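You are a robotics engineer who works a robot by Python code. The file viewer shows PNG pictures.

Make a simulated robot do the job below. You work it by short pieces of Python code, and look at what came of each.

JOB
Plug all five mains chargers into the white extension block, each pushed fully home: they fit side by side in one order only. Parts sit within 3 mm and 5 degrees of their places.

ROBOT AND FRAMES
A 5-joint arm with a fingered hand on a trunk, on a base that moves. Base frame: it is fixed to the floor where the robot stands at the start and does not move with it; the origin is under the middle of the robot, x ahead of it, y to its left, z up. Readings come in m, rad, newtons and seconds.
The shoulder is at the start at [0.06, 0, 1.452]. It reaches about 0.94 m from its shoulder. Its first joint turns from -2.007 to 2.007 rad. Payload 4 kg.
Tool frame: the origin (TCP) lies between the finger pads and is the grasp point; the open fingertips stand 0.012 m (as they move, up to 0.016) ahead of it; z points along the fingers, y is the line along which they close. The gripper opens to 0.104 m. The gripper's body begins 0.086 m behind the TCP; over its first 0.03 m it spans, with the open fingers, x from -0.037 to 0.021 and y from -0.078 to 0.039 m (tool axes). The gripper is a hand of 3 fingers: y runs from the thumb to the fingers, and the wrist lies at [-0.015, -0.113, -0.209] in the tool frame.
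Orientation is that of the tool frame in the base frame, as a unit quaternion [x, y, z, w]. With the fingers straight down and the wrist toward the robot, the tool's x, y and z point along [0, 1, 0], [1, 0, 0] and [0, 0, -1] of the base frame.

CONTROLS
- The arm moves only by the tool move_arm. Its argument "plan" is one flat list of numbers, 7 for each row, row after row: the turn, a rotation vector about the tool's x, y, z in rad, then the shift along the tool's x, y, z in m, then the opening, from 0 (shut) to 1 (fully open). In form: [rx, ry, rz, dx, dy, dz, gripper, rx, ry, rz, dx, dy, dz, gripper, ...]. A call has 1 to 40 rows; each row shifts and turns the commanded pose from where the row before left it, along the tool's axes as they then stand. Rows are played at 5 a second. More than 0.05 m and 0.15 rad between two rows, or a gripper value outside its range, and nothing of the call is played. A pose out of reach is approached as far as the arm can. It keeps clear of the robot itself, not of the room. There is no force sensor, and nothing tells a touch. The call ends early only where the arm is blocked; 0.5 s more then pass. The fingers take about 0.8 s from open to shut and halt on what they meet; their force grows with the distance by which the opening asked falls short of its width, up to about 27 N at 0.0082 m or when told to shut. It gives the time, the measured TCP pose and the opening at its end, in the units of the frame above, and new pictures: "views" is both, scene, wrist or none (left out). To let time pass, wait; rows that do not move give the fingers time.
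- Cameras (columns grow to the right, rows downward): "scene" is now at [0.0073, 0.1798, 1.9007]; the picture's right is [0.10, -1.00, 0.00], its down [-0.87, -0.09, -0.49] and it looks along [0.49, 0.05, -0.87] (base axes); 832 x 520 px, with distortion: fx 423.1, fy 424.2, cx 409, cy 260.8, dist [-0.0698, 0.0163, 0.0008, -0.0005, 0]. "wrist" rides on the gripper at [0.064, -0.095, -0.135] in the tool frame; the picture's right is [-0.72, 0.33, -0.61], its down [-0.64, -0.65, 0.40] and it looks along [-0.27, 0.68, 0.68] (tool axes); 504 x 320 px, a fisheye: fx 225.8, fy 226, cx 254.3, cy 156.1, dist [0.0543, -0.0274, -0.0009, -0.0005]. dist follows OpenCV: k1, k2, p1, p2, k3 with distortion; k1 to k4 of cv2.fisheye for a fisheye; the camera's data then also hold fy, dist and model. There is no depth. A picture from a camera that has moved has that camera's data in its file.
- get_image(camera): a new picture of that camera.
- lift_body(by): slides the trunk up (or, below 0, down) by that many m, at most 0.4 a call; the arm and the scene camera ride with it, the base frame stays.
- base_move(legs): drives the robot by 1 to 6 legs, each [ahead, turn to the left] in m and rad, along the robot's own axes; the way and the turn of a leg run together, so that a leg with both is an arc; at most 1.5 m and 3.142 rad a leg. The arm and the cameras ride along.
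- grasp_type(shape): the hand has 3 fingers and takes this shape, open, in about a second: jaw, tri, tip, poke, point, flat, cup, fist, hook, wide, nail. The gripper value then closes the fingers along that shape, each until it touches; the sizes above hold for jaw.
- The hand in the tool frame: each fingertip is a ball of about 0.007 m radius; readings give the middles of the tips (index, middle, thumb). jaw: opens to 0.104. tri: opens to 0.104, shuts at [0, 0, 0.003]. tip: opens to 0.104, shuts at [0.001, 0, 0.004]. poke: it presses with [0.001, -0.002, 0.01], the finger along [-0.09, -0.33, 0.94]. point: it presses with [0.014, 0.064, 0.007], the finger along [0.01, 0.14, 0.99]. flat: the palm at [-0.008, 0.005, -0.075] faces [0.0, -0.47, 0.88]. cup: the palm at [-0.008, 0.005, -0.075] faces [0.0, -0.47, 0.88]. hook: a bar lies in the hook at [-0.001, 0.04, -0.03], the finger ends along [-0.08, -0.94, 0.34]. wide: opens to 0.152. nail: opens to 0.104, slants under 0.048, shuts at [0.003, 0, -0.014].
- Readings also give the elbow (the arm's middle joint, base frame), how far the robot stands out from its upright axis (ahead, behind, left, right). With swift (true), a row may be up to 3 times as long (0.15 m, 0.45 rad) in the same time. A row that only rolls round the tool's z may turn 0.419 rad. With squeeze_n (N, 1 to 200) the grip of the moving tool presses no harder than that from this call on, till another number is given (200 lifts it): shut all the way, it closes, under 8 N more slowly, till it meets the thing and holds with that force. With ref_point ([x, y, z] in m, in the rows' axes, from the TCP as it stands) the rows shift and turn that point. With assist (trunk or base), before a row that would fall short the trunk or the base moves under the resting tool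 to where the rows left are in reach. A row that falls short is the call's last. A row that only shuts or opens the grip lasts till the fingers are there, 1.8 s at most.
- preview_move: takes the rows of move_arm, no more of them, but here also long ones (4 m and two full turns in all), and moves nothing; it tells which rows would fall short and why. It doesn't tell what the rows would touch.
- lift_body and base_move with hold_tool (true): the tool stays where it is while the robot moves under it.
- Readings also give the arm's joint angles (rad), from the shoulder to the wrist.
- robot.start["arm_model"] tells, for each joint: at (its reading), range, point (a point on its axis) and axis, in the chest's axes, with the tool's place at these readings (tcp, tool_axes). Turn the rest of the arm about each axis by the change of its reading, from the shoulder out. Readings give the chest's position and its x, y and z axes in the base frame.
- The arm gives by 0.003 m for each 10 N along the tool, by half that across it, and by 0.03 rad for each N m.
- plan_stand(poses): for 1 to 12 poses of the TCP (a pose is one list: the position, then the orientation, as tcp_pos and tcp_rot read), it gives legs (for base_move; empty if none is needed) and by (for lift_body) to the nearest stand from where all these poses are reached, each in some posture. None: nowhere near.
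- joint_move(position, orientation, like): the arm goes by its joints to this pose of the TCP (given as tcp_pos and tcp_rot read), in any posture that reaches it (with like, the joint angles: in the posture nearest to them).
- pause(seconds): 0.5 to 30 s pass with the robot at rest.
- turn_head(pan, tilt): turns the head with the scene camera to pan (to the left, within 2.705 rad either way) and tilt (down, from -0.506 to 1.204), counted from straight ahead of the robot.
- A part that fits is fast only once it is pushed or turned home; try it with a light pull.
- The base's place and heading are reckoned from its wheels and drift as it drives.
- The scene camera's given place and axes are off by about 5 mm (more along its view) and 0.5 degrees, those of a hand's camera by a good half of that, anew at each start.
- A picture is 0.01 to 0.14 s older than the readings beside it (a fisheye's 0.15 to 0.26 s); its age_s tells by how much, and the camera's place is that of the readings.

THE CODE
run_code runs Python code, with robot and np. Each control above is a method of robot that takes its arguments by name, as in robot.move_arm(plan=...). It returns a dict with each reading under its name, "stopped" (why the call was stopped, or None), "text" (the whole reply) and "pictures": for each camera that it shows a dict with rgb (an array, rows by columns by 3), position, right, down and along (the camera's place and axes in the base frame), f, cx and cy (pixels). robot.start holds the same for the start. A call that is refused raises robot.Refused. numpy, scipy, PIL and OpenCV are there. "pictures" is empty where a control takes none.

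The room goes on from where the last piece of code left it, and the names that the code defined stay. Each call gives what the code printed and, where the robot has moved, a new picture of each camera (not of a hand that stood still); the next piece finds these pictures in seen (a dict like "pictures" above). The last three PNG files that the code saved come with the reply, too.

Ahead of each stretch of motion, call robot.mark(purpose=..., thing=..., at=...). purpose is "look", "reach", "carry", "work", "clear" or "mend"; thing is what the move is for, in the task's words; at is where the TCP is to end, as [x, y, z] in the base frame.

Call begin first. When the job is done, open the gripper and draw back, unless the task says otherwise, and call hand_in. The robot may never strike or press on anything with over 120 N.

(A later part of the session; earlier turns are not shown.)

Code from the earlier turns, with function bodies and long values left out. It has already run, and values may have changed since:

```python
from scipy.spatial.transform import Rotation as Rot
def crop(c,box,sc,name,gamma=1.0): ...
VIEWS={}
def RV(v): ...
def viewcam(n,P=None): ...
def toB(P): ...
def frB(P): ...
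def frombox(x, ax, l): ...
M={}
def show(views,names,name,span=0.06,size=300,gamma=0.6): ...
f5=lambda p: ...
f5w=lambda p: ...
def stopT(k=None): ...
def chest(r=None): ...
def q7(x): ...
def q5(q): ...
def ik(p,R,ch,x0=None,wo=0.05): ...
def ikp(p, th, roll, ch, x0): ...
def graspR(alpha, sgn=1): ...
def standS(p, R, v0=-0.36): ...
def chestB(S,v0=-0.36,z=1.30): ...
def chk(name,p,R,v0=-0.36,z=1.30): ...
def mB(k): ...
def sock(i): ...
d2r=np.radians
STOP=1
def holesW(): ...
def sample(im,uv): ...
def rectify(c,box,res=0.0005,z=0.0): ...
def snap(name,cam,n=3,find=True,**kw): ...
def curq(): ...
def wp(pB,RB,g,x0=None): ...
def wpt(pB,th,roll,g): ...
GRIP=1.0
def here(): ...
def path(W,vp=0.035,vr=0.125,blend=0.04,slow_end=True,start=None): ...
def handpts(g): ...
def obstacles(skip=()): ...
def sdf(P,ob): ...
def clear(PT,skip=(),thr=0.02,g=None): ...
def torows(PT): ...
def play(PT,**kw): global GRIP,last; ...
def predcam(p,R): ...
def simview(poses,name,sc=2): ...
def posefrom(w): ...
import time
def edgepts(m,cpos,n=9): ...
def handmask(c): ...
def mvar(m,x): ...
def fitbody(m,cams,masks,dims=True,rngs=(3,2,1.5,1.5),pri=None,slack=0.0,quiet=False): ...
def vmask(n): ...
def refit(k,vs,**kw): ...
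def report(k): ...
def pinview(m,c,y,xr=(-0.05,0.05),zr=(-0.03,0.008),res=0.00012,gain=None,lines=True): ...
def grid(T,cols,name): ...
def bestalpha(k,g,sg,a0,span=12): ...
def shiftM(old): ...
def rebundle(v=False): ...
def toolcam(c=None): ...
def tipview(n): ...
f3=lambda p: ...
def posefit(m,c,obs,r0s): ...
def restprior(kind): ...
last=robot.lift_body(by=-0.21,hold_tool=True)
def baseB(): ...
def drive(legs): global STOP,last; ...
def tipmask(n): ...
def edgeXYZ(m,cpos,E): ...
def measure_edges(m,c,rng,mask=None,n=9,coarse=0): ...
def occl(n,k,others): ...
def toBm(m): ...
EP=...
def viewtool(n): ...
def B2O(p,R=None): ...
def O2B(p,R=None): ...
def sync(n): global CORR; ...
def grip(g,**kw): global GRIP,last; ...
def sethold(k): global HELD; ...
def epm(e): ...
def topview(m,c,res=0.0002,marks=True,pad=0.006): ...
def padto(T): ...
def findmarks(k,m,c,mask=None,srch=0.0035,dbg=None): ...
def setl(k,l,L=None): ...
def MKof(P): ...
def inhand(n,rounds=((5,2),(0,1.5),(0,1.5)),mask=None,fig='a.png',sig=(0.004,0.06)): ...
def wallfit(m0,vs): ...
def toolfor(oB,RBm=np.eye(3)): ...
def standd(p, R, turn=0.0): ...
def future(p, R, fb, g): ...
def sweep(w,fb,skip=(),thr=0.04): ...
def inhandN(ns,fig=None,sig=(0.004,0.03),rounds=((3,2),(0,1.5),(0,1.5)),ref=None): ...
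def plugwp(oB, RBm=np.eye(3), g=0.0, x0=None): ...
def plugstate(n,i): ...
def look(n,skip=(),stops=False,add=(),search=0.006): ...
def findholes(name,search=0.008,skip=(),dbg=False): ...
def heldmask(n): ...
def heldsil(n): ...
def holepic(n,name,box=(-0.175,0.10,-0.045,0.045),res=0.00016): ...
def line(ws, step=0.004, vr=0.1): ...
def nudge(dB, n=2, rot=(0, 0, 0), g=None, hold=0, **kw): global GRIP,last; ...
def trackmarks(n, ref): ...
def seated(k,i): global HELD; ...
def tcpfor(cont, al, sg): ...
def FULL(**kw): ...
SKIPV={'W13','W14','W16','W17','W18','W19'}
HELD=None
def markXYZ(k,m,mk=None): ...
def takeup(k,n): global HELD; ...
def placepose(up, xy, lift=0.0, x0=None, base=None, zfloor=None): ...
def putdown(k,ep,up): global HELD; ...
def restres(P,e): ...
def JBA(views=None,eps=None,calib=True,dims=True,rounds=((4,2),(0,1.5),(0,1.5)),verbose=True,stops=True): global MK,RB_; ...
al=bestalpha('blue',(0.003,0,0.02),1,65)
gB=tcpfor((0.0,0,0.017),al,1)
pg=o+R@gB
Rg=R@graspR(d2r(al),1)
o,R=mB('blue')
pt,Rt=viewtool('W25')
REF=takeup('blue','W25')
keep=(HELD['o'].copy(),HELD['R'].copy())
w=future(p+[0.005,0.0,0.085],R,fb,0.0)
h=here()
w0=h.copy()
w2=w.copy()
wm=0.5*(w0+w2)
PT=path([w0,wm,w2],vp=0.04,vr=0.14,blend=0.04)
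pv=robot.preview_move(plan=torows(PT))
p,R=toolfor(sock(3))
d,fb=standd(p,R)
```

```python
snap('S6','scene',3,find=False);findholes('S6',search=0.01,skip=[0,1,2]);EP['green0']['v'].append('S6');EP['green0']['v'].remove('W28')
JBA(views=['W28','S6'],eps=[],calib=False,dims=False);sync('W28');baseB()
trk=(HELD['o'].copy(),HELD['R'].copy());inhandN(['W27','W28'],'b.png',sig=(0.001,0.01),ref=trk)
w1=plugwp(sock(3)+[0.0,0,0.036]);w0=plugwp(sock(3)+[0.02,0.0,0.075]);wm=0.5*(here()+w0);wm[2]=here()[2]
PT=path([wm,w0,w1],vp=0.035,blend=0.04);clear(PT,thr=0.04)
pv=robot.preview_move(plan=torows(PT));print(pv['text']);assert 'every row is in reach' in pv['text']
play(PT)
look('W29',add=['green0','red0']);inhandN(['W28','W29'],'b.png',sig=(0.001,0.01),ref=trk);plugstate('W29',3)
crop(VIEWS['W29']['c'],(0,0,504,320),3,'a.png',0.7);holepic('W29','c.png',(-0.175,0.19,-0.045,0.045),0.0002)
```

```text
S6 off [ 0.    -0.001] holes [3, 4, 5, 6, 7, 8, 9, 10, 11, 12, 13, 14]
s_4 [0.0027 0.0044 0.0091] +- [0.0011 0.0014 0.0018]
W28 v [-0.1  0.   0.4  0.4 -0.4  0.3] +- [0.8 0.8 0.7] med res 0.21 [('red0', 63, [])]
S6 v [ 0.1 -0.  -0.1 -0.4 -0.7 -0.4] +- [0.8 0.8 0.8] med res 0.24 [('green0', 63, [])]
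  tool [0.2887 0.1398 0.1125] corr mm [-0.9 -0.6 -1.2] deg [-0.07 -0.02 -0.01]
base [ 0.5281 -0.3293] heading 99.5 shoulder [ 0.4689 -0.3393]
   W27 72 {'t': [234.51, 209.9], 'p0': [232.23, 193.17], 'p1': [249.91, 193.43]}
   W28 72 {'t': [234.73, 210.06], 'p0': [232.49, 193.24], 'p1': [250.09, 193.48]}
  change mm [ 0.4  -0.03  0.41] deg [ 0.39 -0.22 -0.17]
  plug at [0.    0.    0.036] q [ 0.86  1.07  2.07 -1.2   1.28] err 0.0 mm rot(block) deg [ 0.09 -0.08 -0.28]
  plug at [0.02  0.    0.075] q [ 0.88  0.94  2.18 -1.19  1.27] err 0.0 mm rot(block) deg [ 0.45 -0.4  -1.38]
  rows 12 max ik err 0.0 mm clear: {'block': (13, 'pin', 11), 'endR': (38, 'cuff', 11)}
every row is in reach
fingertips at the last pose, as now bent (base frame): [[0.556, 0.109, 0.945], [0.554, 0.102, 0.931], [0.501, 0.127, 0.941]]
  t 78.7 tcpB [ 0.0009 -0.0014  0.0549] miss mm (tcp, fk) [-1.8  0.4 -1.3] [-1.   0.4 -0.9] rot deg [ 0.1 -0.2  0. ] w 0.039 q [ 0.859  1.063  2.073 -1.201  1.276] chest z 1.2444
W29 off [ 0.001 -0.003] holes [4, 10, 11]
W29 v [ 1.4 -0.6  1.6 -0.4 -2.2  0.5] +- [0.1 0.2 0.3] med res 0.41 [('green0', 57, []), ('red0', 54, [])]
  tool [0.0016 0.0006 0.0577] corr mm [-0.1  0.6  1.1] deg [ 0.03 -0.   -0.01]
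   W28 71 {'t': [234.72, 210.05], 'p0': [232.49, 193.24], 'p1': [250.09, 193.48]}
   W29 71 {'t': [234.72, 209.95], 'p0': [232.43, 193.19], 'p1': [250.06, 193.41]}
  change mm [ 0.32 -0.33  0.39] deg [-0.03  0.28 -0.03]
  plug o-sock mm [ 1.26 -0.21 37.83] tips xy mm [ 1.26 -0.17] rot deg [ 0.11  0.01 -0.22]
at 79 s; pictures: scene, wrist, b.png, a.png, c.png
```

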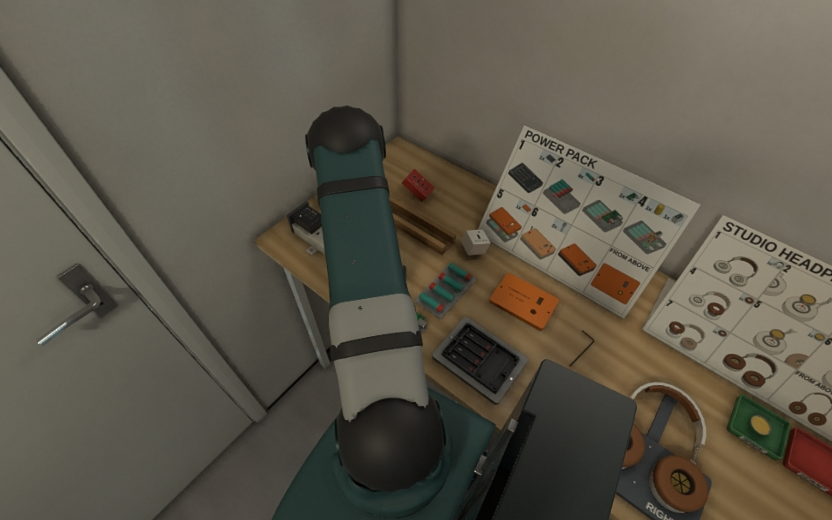

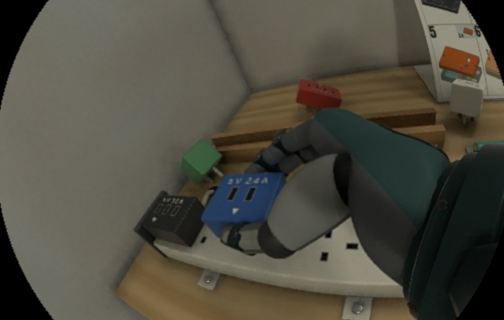

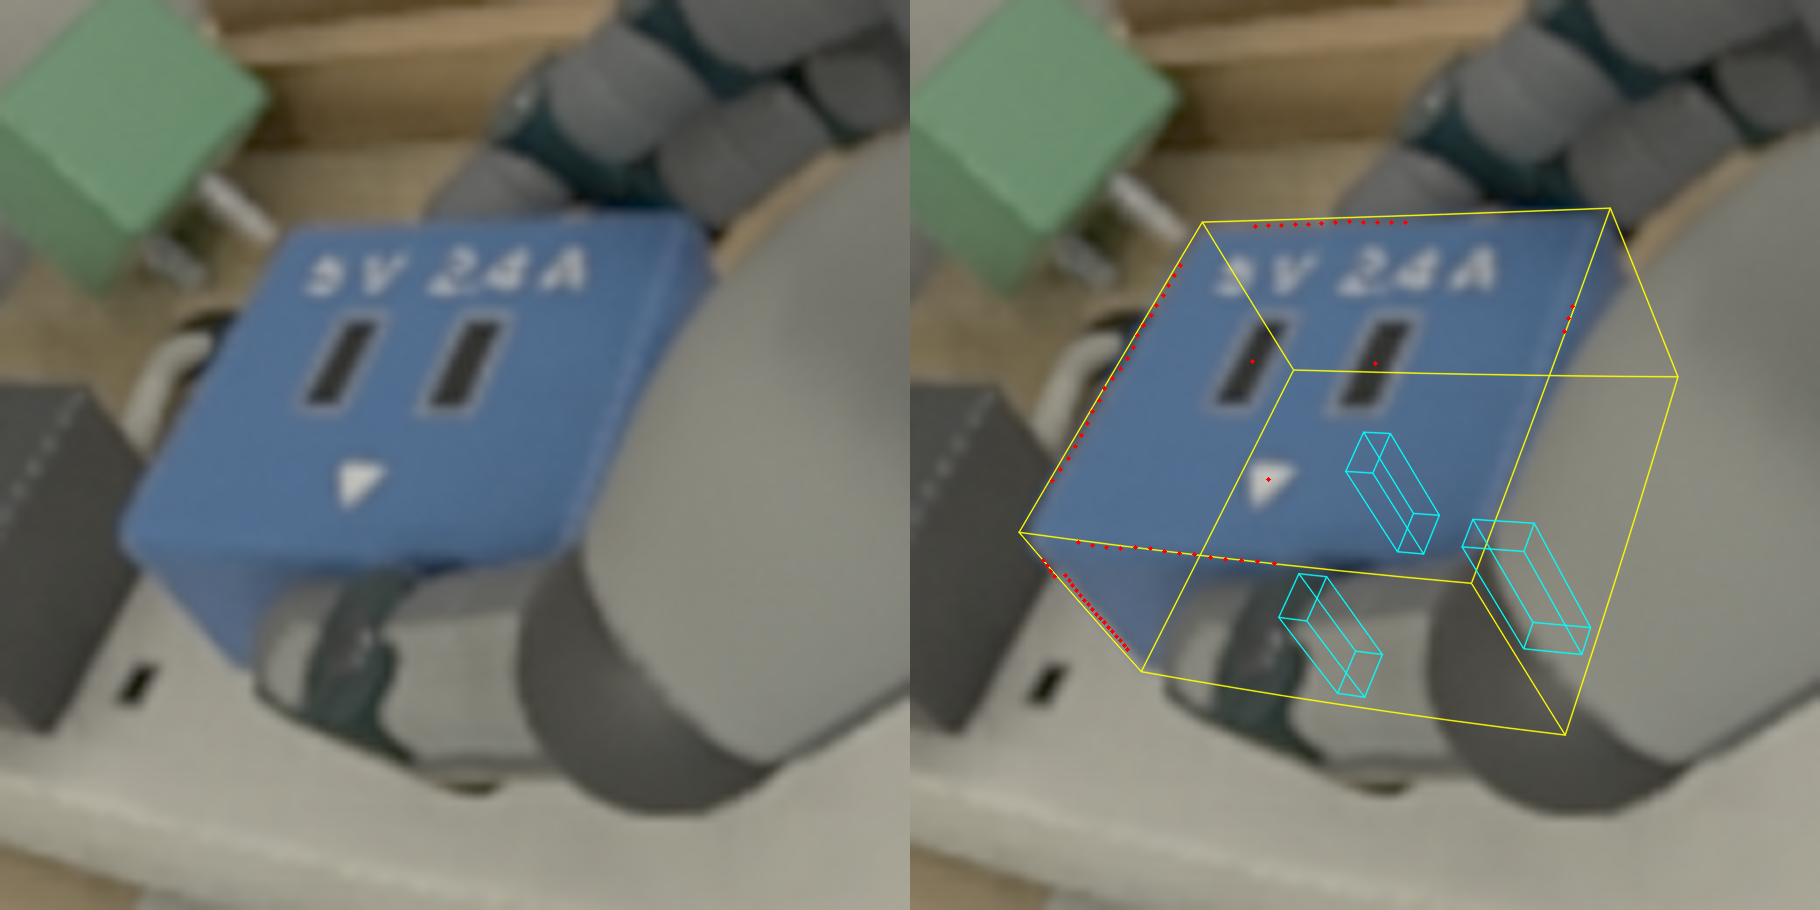

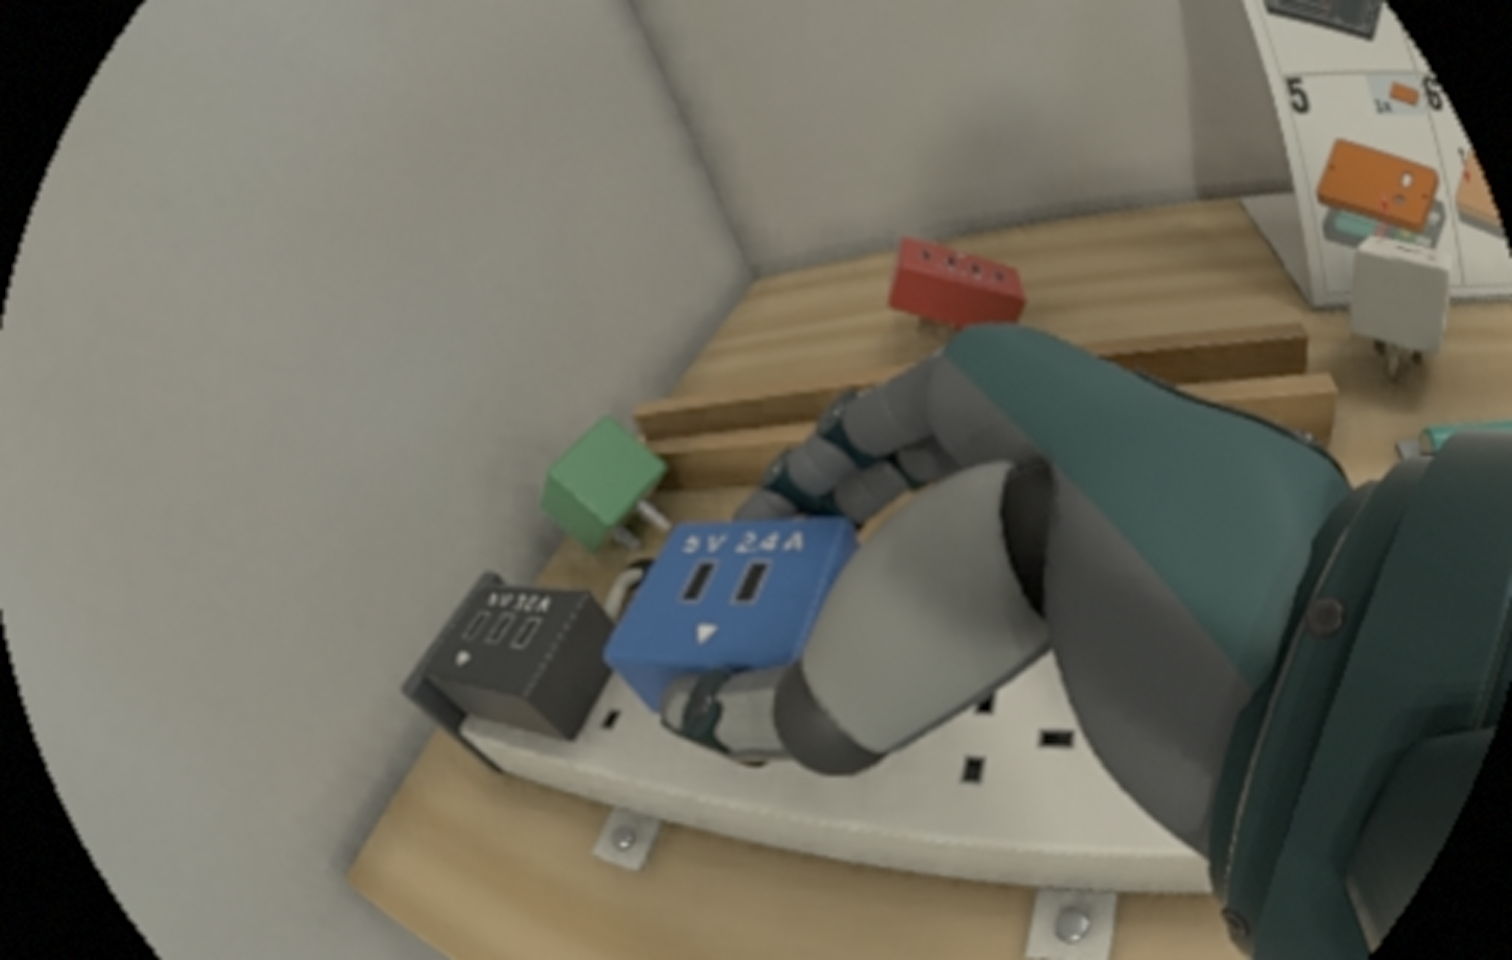

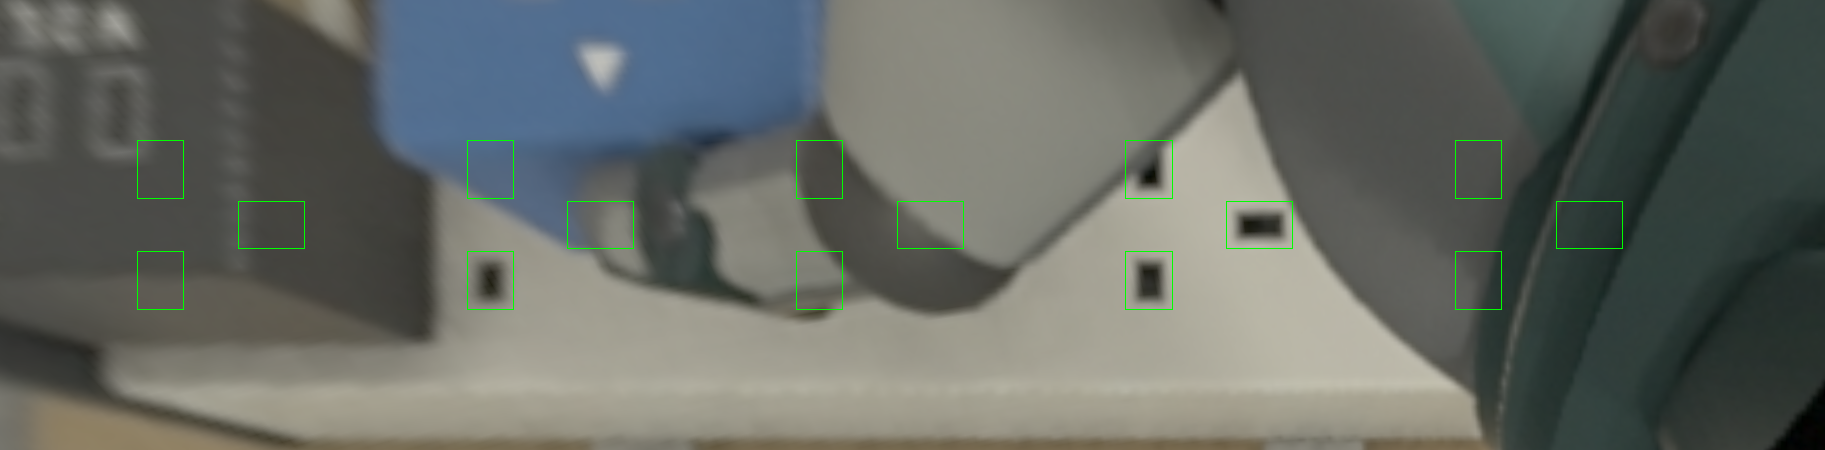

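```python
EP['blackIn']['v']+=['W24','W25','W29','S5','S6']
JBA(views=['W24','W25','W28','W29','S5','S6'],eps=['blackIn'],calib=False,dims=False,stops=False,verbose=False)
x=EP['blackIn']['x'];print('black seated',((x[:3]-sock(1))*1000).round(2),np.degrees(x[3:]).round(2))
sync('W29');e_o,e_R=HELD['o'].copy(),HELD['R'].copy();trackmarks('W29',REF);plugstate('W29',3)
def blendheld(o2,R2,a):
    HELD['o']=HELD['o']*(1-a)+a*o2;HELD['R']=HELD['R']@RV(a*Rot.from_matrix(HELD['R'].T@R2).as_rotvec())
blendheld(e_o,e_R,0.5);plugstate('W29',3);REF2=dict(n='W29',o=HELD['o'].copy(),R=HELD['R'].copy())
robot.mark(purpose="work",thing="blue charger",at=list(B2O(toolfor(sock(3))[0])))
play(line([plugwp(sock(3)+[0,0,0.0245])],0.005))
look('W30',add=['green0','red0','blackIn']);trackmarks('W30',REF2);plugstate('W30',3)
```

```text
black seated [-0.77 -0.42  0.55] [ 0.14  0.73 -0.25]
  tool [0.0016 0.0006 0.0578] corr mm [-0.1  0.6  1.1] deg [ 0.03 -0.02 -0.01]
  slip in grip mm [-0.9   2.6  -1.32] deg [ 0.08  0.26 -0.87] rms 0.53
  plug o-sock mm [-0.34  1.46 35.98] tips xy mm [-0.26  1.58] rot deg [ 0.39 -0.25 -0.49]
  plug o-sock mm [ 0.45  0.61 36.93] tips xy mm [0.49 0.69] rot deg [ 0.25 -0.13 -0.36]
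  plug at [0.     0.     0.0245] q [ 0.86  1.1   2.05 -1.21  1.28] err 0.0 mm rot(block) deg [ 0.11 -0.09 -0.33]
  t 79.7 tcpB [ 0.0004 -0.0006  0.0469] miss mm (tcp, fk) [-0.3  0.8  1.6] [ 1.2 -0.1  0.6] rot deg [-0.1  0.1 -0.1] w 0.039 q [ 0.859  1.1    2.047 -1.213  1.278] chest z 1.2444
W30 off [-0.002 -0.001] holes [4, 10, 11]
W30 v [ 0.9 -1.4 -0.3 -1.7  0.5 -0.7] +- [0.1 0.2 0.3] med res 0.42 [('green0', 59, []), ('red0', 62, []), ('blackIn', 76, [])]
  tool [0.0011 0.0003 0.0447] corr mm [ 0.2 -0.1 -0.1] deg [ 0.01 -0.2   0.07]
  slip in grip mm [ 0.06 -0.06  0.06] deg [-0.13 -0.08  0.09] rms 0.14
  plug o-sock mm [ 0.11  0.25 23.92] tips xy mm [0.2  0.27] rot deg [ 0.06 -0.28 -0.23]
at 80 s; pictures: scene, wrist
```

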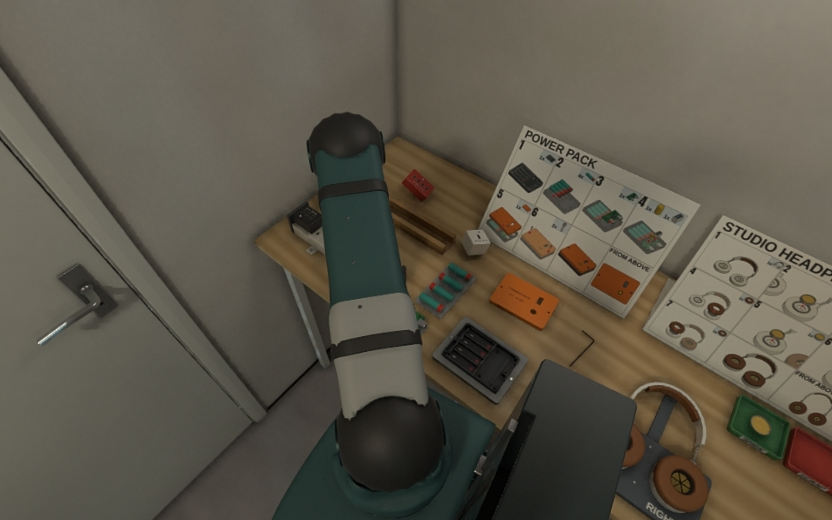

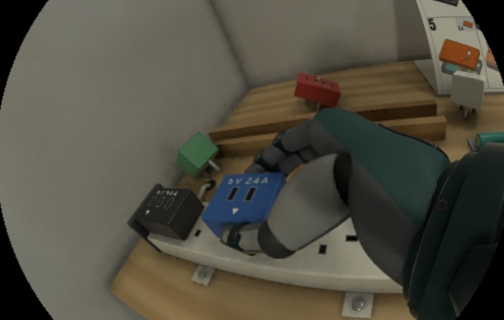

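```python
print([VIEWS[n]['r']['fingertips'] for n in('W27','W28','W29','W30')],HELD['o']+HELD['R']@[0,0,0.017])
nudge([-0.0004,0.0,-0.006],n=3)
look('W31',add=['green0','red0','blackIn']);trackmarks('W31',REF2);plugstate('W31',3)
```

```text
[[[0.0054, 0.0289, 0.0047], [-0.0107, 0.0293, 0.0037], [-0.0004, -0.0295, 0.0021]], [[0.0054, 0.0289, 0.0047], [-0.0107, 0.0293, 0.0037], [-0.0004, -0.0295, 0.0021]], [[0.0054, 0.0289, 0.0047], [-0.0107, 0.0293, 0.0037], [-0.0004, -0.0295, 0.0021]], [[0.0054, 0.0289, 0.0047], [-0.0107, 0.0293, 0.0037], [-0.0004, -0.0295, 0.0021]]] [-0.0029 -0.0001  0.0027]
  moved fk mm [-0.2  0.2 -6.7] tcp [-0.0005 -0.0009  0.0394] w 0.039 None
W31 off [-0.0015 -0.0025] holes [4, 10]
W31 v [ 1.  -2.1  1.1 -1.6 -0.7 -0.7] +- [0.1 0.2 0.3] med res 0.36 [('green0', 60, []), ('red0', 63, []), ('blackIn', 80, [])]
  tool [0.0005 0.0007 0.0399] corr mm [-0.2  0.   1.8] deg [ 0.13 -0.08  0.08]
  slip in grip mm [ 0.18 -0.17  0.19] deg [-0.15 -0.5   0.1 ] rms 0.21
  plug o-sock mm [-0.26  0.51 19.24] tips xy mm [-0.05  0.53] rot deg [ 0.08 -0.67 -0.2 ]
at 81 s; pictures: scene, wrist
```

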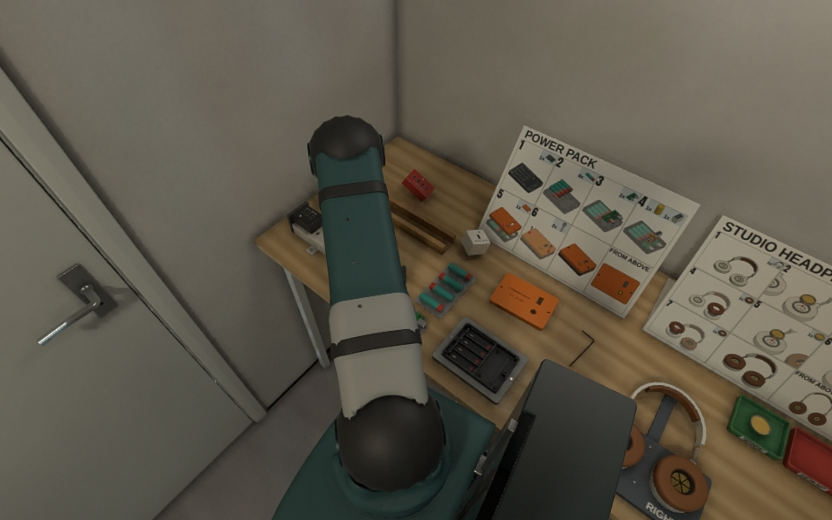

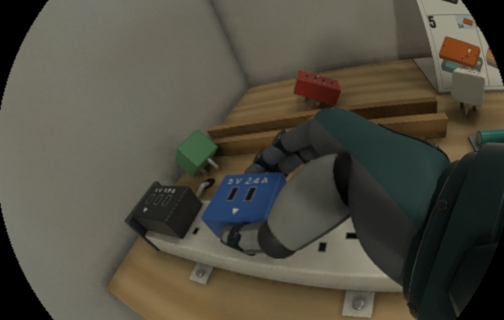

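```python
nudge([0,0,-0.006],n=2)
ADD=['green0','red0','blackIn']
look('W32',add=ADD);trackmarks('W32',REF2);o_,_=plugstate('W32',3)
if o_[2]<0.015:
    nudge([0,0,-0.0155],n=4,hold=1)
    look('W33',add=ADD);trackmarks('W33',REF2);plugstate('W33',3);print(last['fingertips'])
    crop(VIEWS['W33']['c'],(110,120,400,320),5,'a.png',0.6)
```

```text
moved fk mm [-0.6 -0.7 -4.6] tcp [-0.0001 -0.0009  0.0364] w 0.039 None
W32 off [-0.002  -0.0015] holes [4, 10]
W32 v [ 1.4 -0.8  0.4 -0.2  2.4  0.1] +- [0.1 0.2 0.3] med res 0.4 [('green0', 80, []), ('red0', 63, []), ('blackIn', 79, [])]
  tool [-0.0003  0.0006  0.0343] corr mm [-0.4  0.7  0.8] deg [-0.16  0.   -0.05]
  slip in grip mm [-0.45  0.44 -0.07] deg [ 0.32 -2.34 -0.21] rms 0.34
  plug o-sock mm [-1.16  1.09 13.35] tips xy mm [-0.49  1.17] rot deg [ 0.27 -2.15 -0.61]
  moved fk mm [  1.6  -0.3 -11.8] tcp [-0.0001 -0.0006  0.0239] w 0.039 None
W33 off [-0.0025 -0.0025] holes [3, 4]
W33 v [ 1.3 -1.5  1.  -1.   1.1 -2.2] +- [0.2 0.4 0.4] med res 0.4 [('green0', 78, []), ('red0', 62, []), ('blackIn', 80, [])]
  tool [0.001  0.0009 0.0238] corr mm [-0.7  1.2  2.1] deg [-0.01  0.02 -0.1 ]
  slip in grip mm [-0.62  0.48  1.59] deg [-1.   -1.87  0.1 ] rms 0.4
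  plug o-sock mm [-0.32  1.07  4.51] tips xy mm [0.1  0.87] rot deg [-0.63 -1.35 -0.35]
[[0.0068, 0.0285, 0.0038], [-0.0105, 0.0277, 0.0043], [0.0021, -0.0297, 0.0033]]
at 82 s; pictures: scene, wrist, a.png
```

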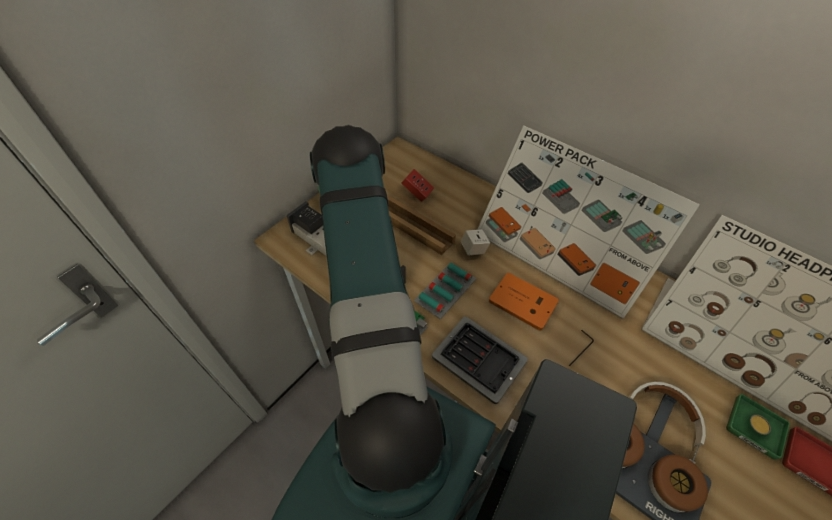

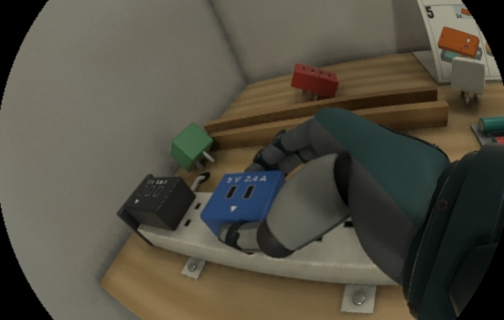

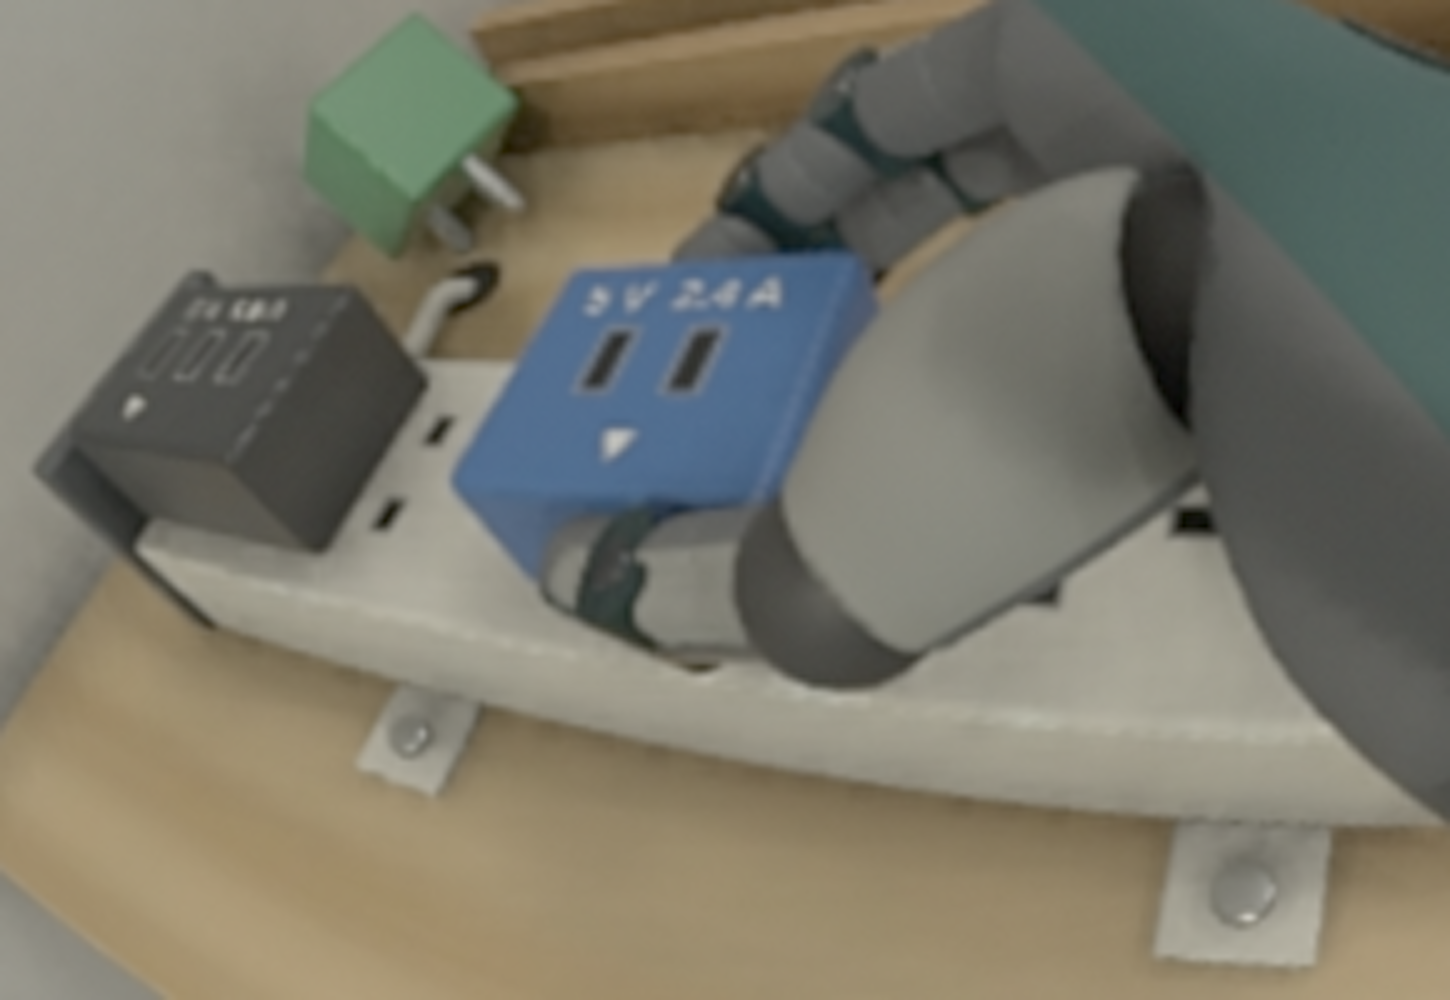

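```python
nudge([0,0,-0.008],n=3,hold=1)
look('W34',add=ADD);trackmarks('W34',REF2);plugstate('W34',3);print(last['fingertips'])
```

```text
moved fk mm [ 0.5  0.3 -5. ] tcp [-0.0014  0.0002  0.0198] w 0.0394 None
W34 off [-0.001 -0.002] holes [3, 4]
W34 v [ 0.7 -1.5  0.7 -0.2  2.2 -2.2] +- [0.2 0.4 0.4] med res 0.35 [('green0', 80, []), ('red0', 63, []), ('blackIn', 80, [])]
  tool [0.0012 0.0005 0.0179] corr mm [-0.9  0.6  1.3] deg [-0.14  0.02 -0.07]
  slip in grip mm [-1.16  0.92  1.53] deg [-0.   -1.64 -0.34] rms 0.43
  plug o-sock mm [-0.76  1.61 -1.33] tips xy mm [-0.5   1.79] rot deg [ 0.6  -0.84 -0.82]
[[0.0067, 0.0276, 0.0036], [-0.0094, 0.028, 0.0038], [0.0025, -0.0295, 0.003]]
at 83 s; pictures: scene, wrist
```

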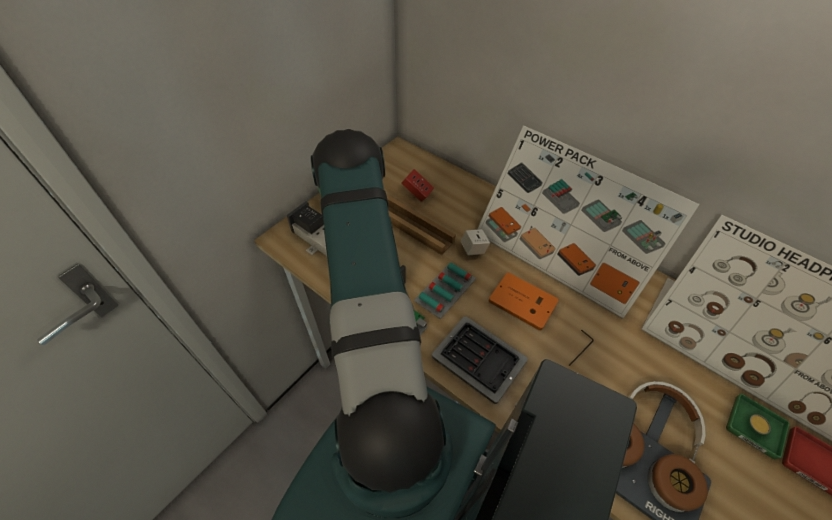

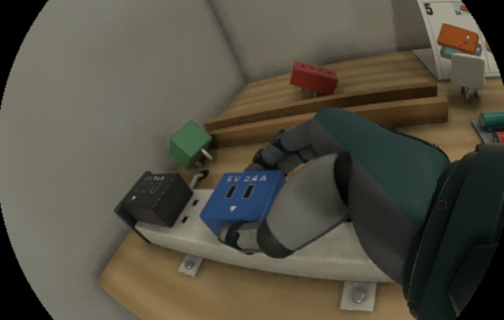

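```python
def seatz(n,i):
    # height of the plug, taking its sideways place (v) as given by the socket
    o,R=plugstate(n,i);c=toB(viewcam(n)['position']);top=o+R@[0,0,M[HELD['k']]['h']];d=top-c;t=-top[1]/d[1];q=top+t*d-sock(i)-[0,0,M[HELD['k']]['h']];print('   along the ray to v=0: x %.2f z %.2f mm'%(q[0]*1000,q[2]*1000));return q[2]
seatz('W34',3)
nudge([0,0,-0.003],n=1,hold=1)
look('W35',add=ADD);trackmarks('W35',REF2);z35=seatz('W35',3)
nudge([0,0,0.017],n=4,hold=1)
look('W36',add=ADD);trackmarks('W36',REF2);z36=seatz('W36',3)
```

```text
plug o-sock mm [-0.76  1.61 -1.33] tips xy mm [-0.5   1.79] rot deg [ 0.6  -0.84 -0.82]
   along the ray to v=0: x 0.15 z 0.14 mm
  moved fk mm [-0.1  0.2 -0.5] tcp [0.0006 0.0001 0.0197] w 0.0394 None
W35 off [-0.002 -0.001] holes [3, 4]
W35 v [ 1.1 -1.5 -0.2 -1.4  1.9  0. ] +- [0.2 0.4 0.4] med res 0.32 [('green0', 80, []), ('red0', 62, []), ('blackIn', 80, [])]
  tool [0.0017 0.0006 0.0171] corr mm [-0.3  0.5  0.9] deg [-0.01 -0.01 -0.01]
  slip in grip mm [-1.55  0.83  2.57] deg [-0.79 -1.5  -0.06] rms 0.44
  plug o-sock mm [-0.79  1.41 -1.17] tips xy mm [-0.63  1.47] rot deg [ 0.2  -0.49 -0.46]
   along the ray to v=0: x 0.30 z 0.27 mm
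  moved fk mm [-1.6  0.8  5.3] tcp [-0.0009  0.0011  0.0221] w 0.0389 None
W36 off [-0.002  -0.0005] holes [3, 4]
W36 v [ 0.5 -1.2 -0.4 -1.8 -0.7  0.9] +- [0.2 0.4 0.4] med res 0.37 [('green0', 80, []), ('red0', 62, []), ('blackIn', 80, [])]
  tool [0.0006 0.0007 0.0205] corr mm [ 0.2 -0.3 -0.9] deg [ 0.04 -0.11  0.07]
  slip in grip mm [-0.24  0.52 -0.68] deg [ 0.46 -0.56 -0.23] rms 0.4
  plug o-sock mm [-0.57  1.29 -0.97] tips xy mm [-0.39  1.41] rot deg [ 0.39 -0.59 -0.63]
   along the ray to v=0: x 0.24 z 0.33 mm
at 85 s; pictures: scene, wrist
```

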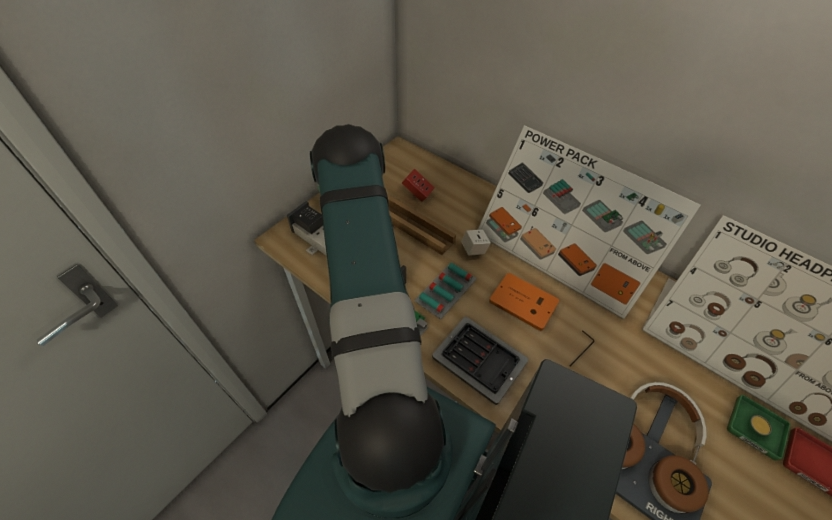

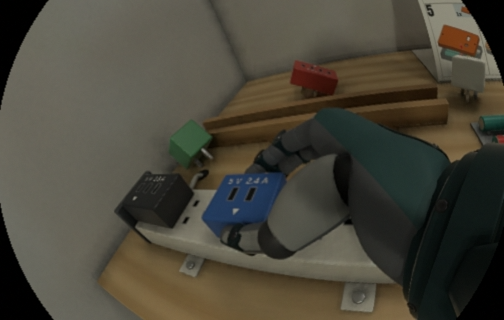

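```python
robot.mark(purpose="clear",thing="blue charger",at=list(B2O([0.03,0.0,0.08])))
grip(0.68);seated('blue',3)
SKIPV|={'W26','W27','W31','W32','W33','W35','W36'}
EP['white0']['v']+=['W29','W30','W34','S6'];FULL(rounds=((3,2),(0,1.5)))
JBA(views=['W36'],eps=[],calib=False,dims=False,stops=False,verbose=False);sync('W36')
al=bestalpha('white',(0.009,0,0.025),-1,47);gW=tcpfor((0.008,0,0.023),al,-1)
o,R=mB('white');pg=o+R@gW;Rg=R@graspR(d2r(al),-1);wg=wp(pg,Rg,0.68);w1=wp(pg-Rg[:,2]*0.058+[0,0,0.004],Rg,0.7)
h=here();w0=h.copy();w0[:3]=B2O(O2B(h[:3])+[0.015,0,0.06]);wm=0.5*(w0+w1);wm[2]+=0.03
PT=path([w0,wm,w1],vp=0.04,vr=0.14,blend=0.04);clear(PT,thr=0.035);clear(path([wg],start=w1),thr=0.035)
pv=robot.preview_move(plan=torows(PT));print(pv['text'])
```

```text
grip 0.0723 [[0.0063, 0.043, 0.004], [-0.0107, 0.0422, 0.0045], [-0.0002, -0.0438, 0.0027]] None
s_4 [0.0035 0.0035 0.0083] +- [0.0009 0.0011 0.0018]
geo [0.0659 0.0111 0.0222] +- [0.0001 0.     0.    ]
wrist [-0.001  -0.0021 -0.0008 -0.0024  0.0019 -0.0007] +- [0.0004 0.0004 0.0005 0.0008 0.0008 0.0007]
mk [ 0.0159  0.0007 -0.0151  0.0011] +- [0.     0.0001 0.0001 0.0001]
wd [0.0489 0.0013] +- [0.0002 0.0002]
d_black l,r,h [22.2 45.3 32.7] +- [0.11 0.14 0.18]
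d_blue l,r,h [28.4 27.3 28.5] +- [0.16 0.16 0.19]
d_green l,r,h [35.6 21.  45. ] +- [2.   2.   0.14]
d_red l,r,h [40.1 39.3 30.5] +- [0.13 0.12 0.2 ]
d_white l,r,h [15.  34.5 40.9] +- [1.85 1.86 0.22]
S6 v [-0.1  0.1  0.   0.1 -0.2  0.5] +- [0.8 0.8 0.8] med res 0.19 [('green0', 63, []), ('white0', 9, []), ('blackIn', 71, [])]
W29 v [ 0.6  0.6  1.3 -0.9 -2.2  0.3] +- [0.5 0.5 0.4] med res 0.37 [('green0', 56, []), ('red0', 54, []), ('white0', 63, []), ('blackIn', 72, [])]
W30 v [ 0.1 -0.5 -0.8 -1.3  0.1 -0.5] +- [0.5 0.5 0.4] med res 0.38 [('green0', 59, []), ('red0', 63, []), ('white0', 54, []), ('blackIn', 76, [])]
W34 v [-0.2 -0.8  0.7 -0.3  2.7 -1.3] +- [0.5 0.5 0.4] med res 0.29 [('green0', 80, []), ('red0', 63, []), ('white0', 54, []), ('blackIn', 80, [])]
green  o [-0.153   0.1208 -0.0138] l,r 35.6 21.0 Y az -14.7 tilt X 38.2 Y -0.1 zmin body -35.9 pins [-35.9 -35.8 -27.3]
red  o [-0.0014  0.2984 -0.0145] l,r 40.1 39.3 Y az -171.6 tilt X 31.4 Y -0.3 zmin body -35.5 pins [-36.5 -36.4 -30.2]
white  o [ 0.2592  0.2242 -0.0152] l,r 15.0 34.5 Y az -122.3 tilt X 12.7 Y -0.2 zmin body -18.6 pins [-35.4 -35.3 -35.8]
  tool [0.0013 0.0005 0.0206] corr mm [ 0.2 -1.9 -2.6] deg [-0.01 -0.13  0.13]
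  alpha 45.3 err 0.00 deg
  wp [0.255 0.219 0.011] q [ 1.34  0.96  1.86 -0.52 -0.81] err 0.0 mm rot(tool) deg [-0.1  0.1 -0.1]
  wp [0.239 0.193 0.064] q [ 1.3   0.8   1.98 -0.48 -0.78] err 0.1 mm rot(tool) deg [-1.4  1.2 -0.8]
  rows 17 max ik err 0.0 mm clear: {'block': (23, 'ftip', 0), 'endR': (22, 'cuff', 0), 'white': (28, 'ttip', 16), 'blue': (12, 'ftip', 0)}
  rows 4 max ik err 0.0 mm clear: {'table': (31, 'ftip', 3), 'rail2': (22, 'ftip', 3), 'white': (10, 'ttip', 3)}
every row is in reach
fingertips at the last pose, as now bent (base frame): [[0.654, -0.147, 0.947], [0.662, -0.159, 0.956], [0.588, -0.204, 0.949]]
at 86 s; pictures: scene, wrist
```

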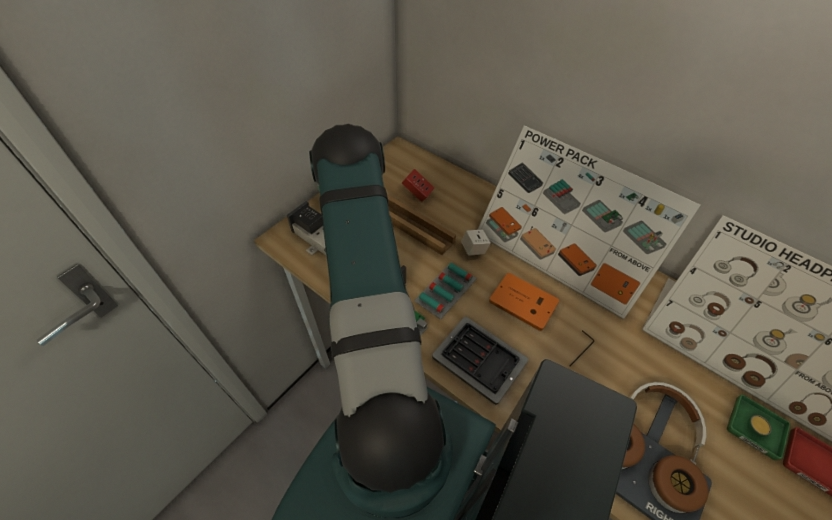

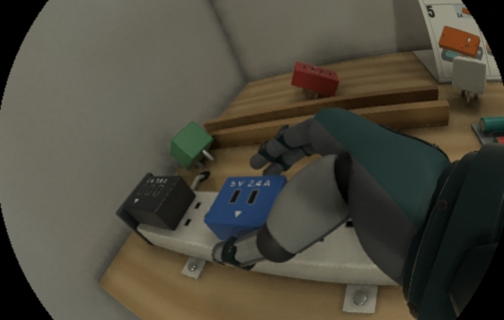

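```python
import inspect
print(len(PT), pg, al, gW, GRIP, HELD, STOP)
print(robot.preview_move(plan=torows(PT))['text'])
```

```text
17 [0.2552 0.2195 0.011 ] 45.30032220553576 [ 0.0118 -0.001   0.0242] 0.68 None 4
every row is in reach
fingertips at the last pose, as now bent (base frame): [[0.654, -0.147, 0.947], [0.662, -0.159, 0.956], [0.588, -0.204, 0.949]]
at 86 s; pictures: scene, wrist
```

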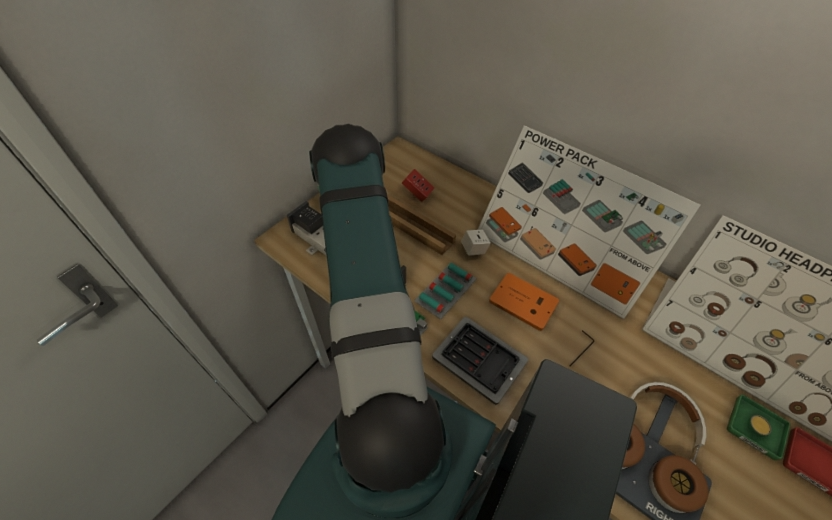

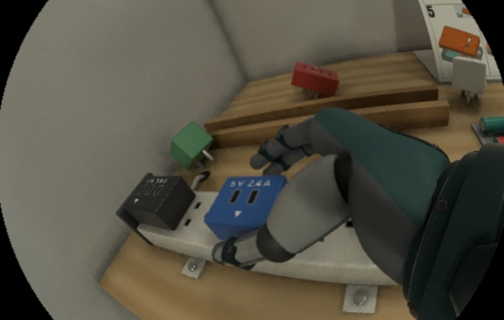

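```python
clear(PT,thr=0.05)
for s_ in PT: print(O2B(s_['p']).round(3), s_['x'].round(2), round(s_['g'],2))
```

```text
  rows 17 max ik err 0.0 mm clear: {'block': (23, 'ftip', 0), 'endR': (22, 'cuff', 0), 'white': (28, 'ttip', 16), 'blue': (12, 'ftip', 0)}
[0.006 0.001 0.039] [ 0.86  1.11  2.05 -1.22  1.28] 0.68
[0.018 0.003 0.077] [ 0.88  0.99  2.14 -1.19  1.26] 0.68
[0.034 0.016 0.084] [ 0.92  0.93  2.18 -1.14  1.12] 0.68
[0.05  0.029 0.087] [ 0.95  0.89  2.19 -1.09  0.97] 0.68
[0.065 0.043 0.09 ] [ 0.99  0.85  2.2  -1.04  0.83] 0.68
[0.081 0.056 0.093] [ 1.02  0.81  2.21 -0.98  0.69] 0.69
[0.096 0.07  0.096] [ 1.05  0.78  2.21 -0.92  0.54] 0.69
[0.112 0.083 0.099] [ 1.08  0.75  2.2  -0.85  0.39] 0.69
[0.128 0.097 0.101] [ 1.11  0.72  2.19 -0.79  0.25] 0.69
[0.144 0.111 0.097] [ 1.14  0.72  2.17 -0.74  0.1 ] 0.69
[0.16  0.125 0.091] [ 1.17  0.73  2.15 -0.7  -0.04] 0.69
[0.175 0.138 0.086] [ 1.2   0.73  2.12 -0.65 -0.19] 0.69
[0.191 0.152 0.08 ] [ 1.23  0.75  2.09 -0.61 -0.34] 0.7
[0.207 0.166 0.075] [ 1.25  0.76  2.05 -0.56 -0.49] 0.7
[0.223 0.18  0.069] [ 1.28  0.78  2.02 -0.52 -0.64] 0.7
[0.234 0.189 0.066] [ 1.29  0.79  2.   -0.49 -0.73] 0.7
[0.239 0.193 0.064] [ 1.3   0.8   1.98 -0.48 -0.78] 0.7
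at 86 s; pictures: none, as the robot has not moved
```

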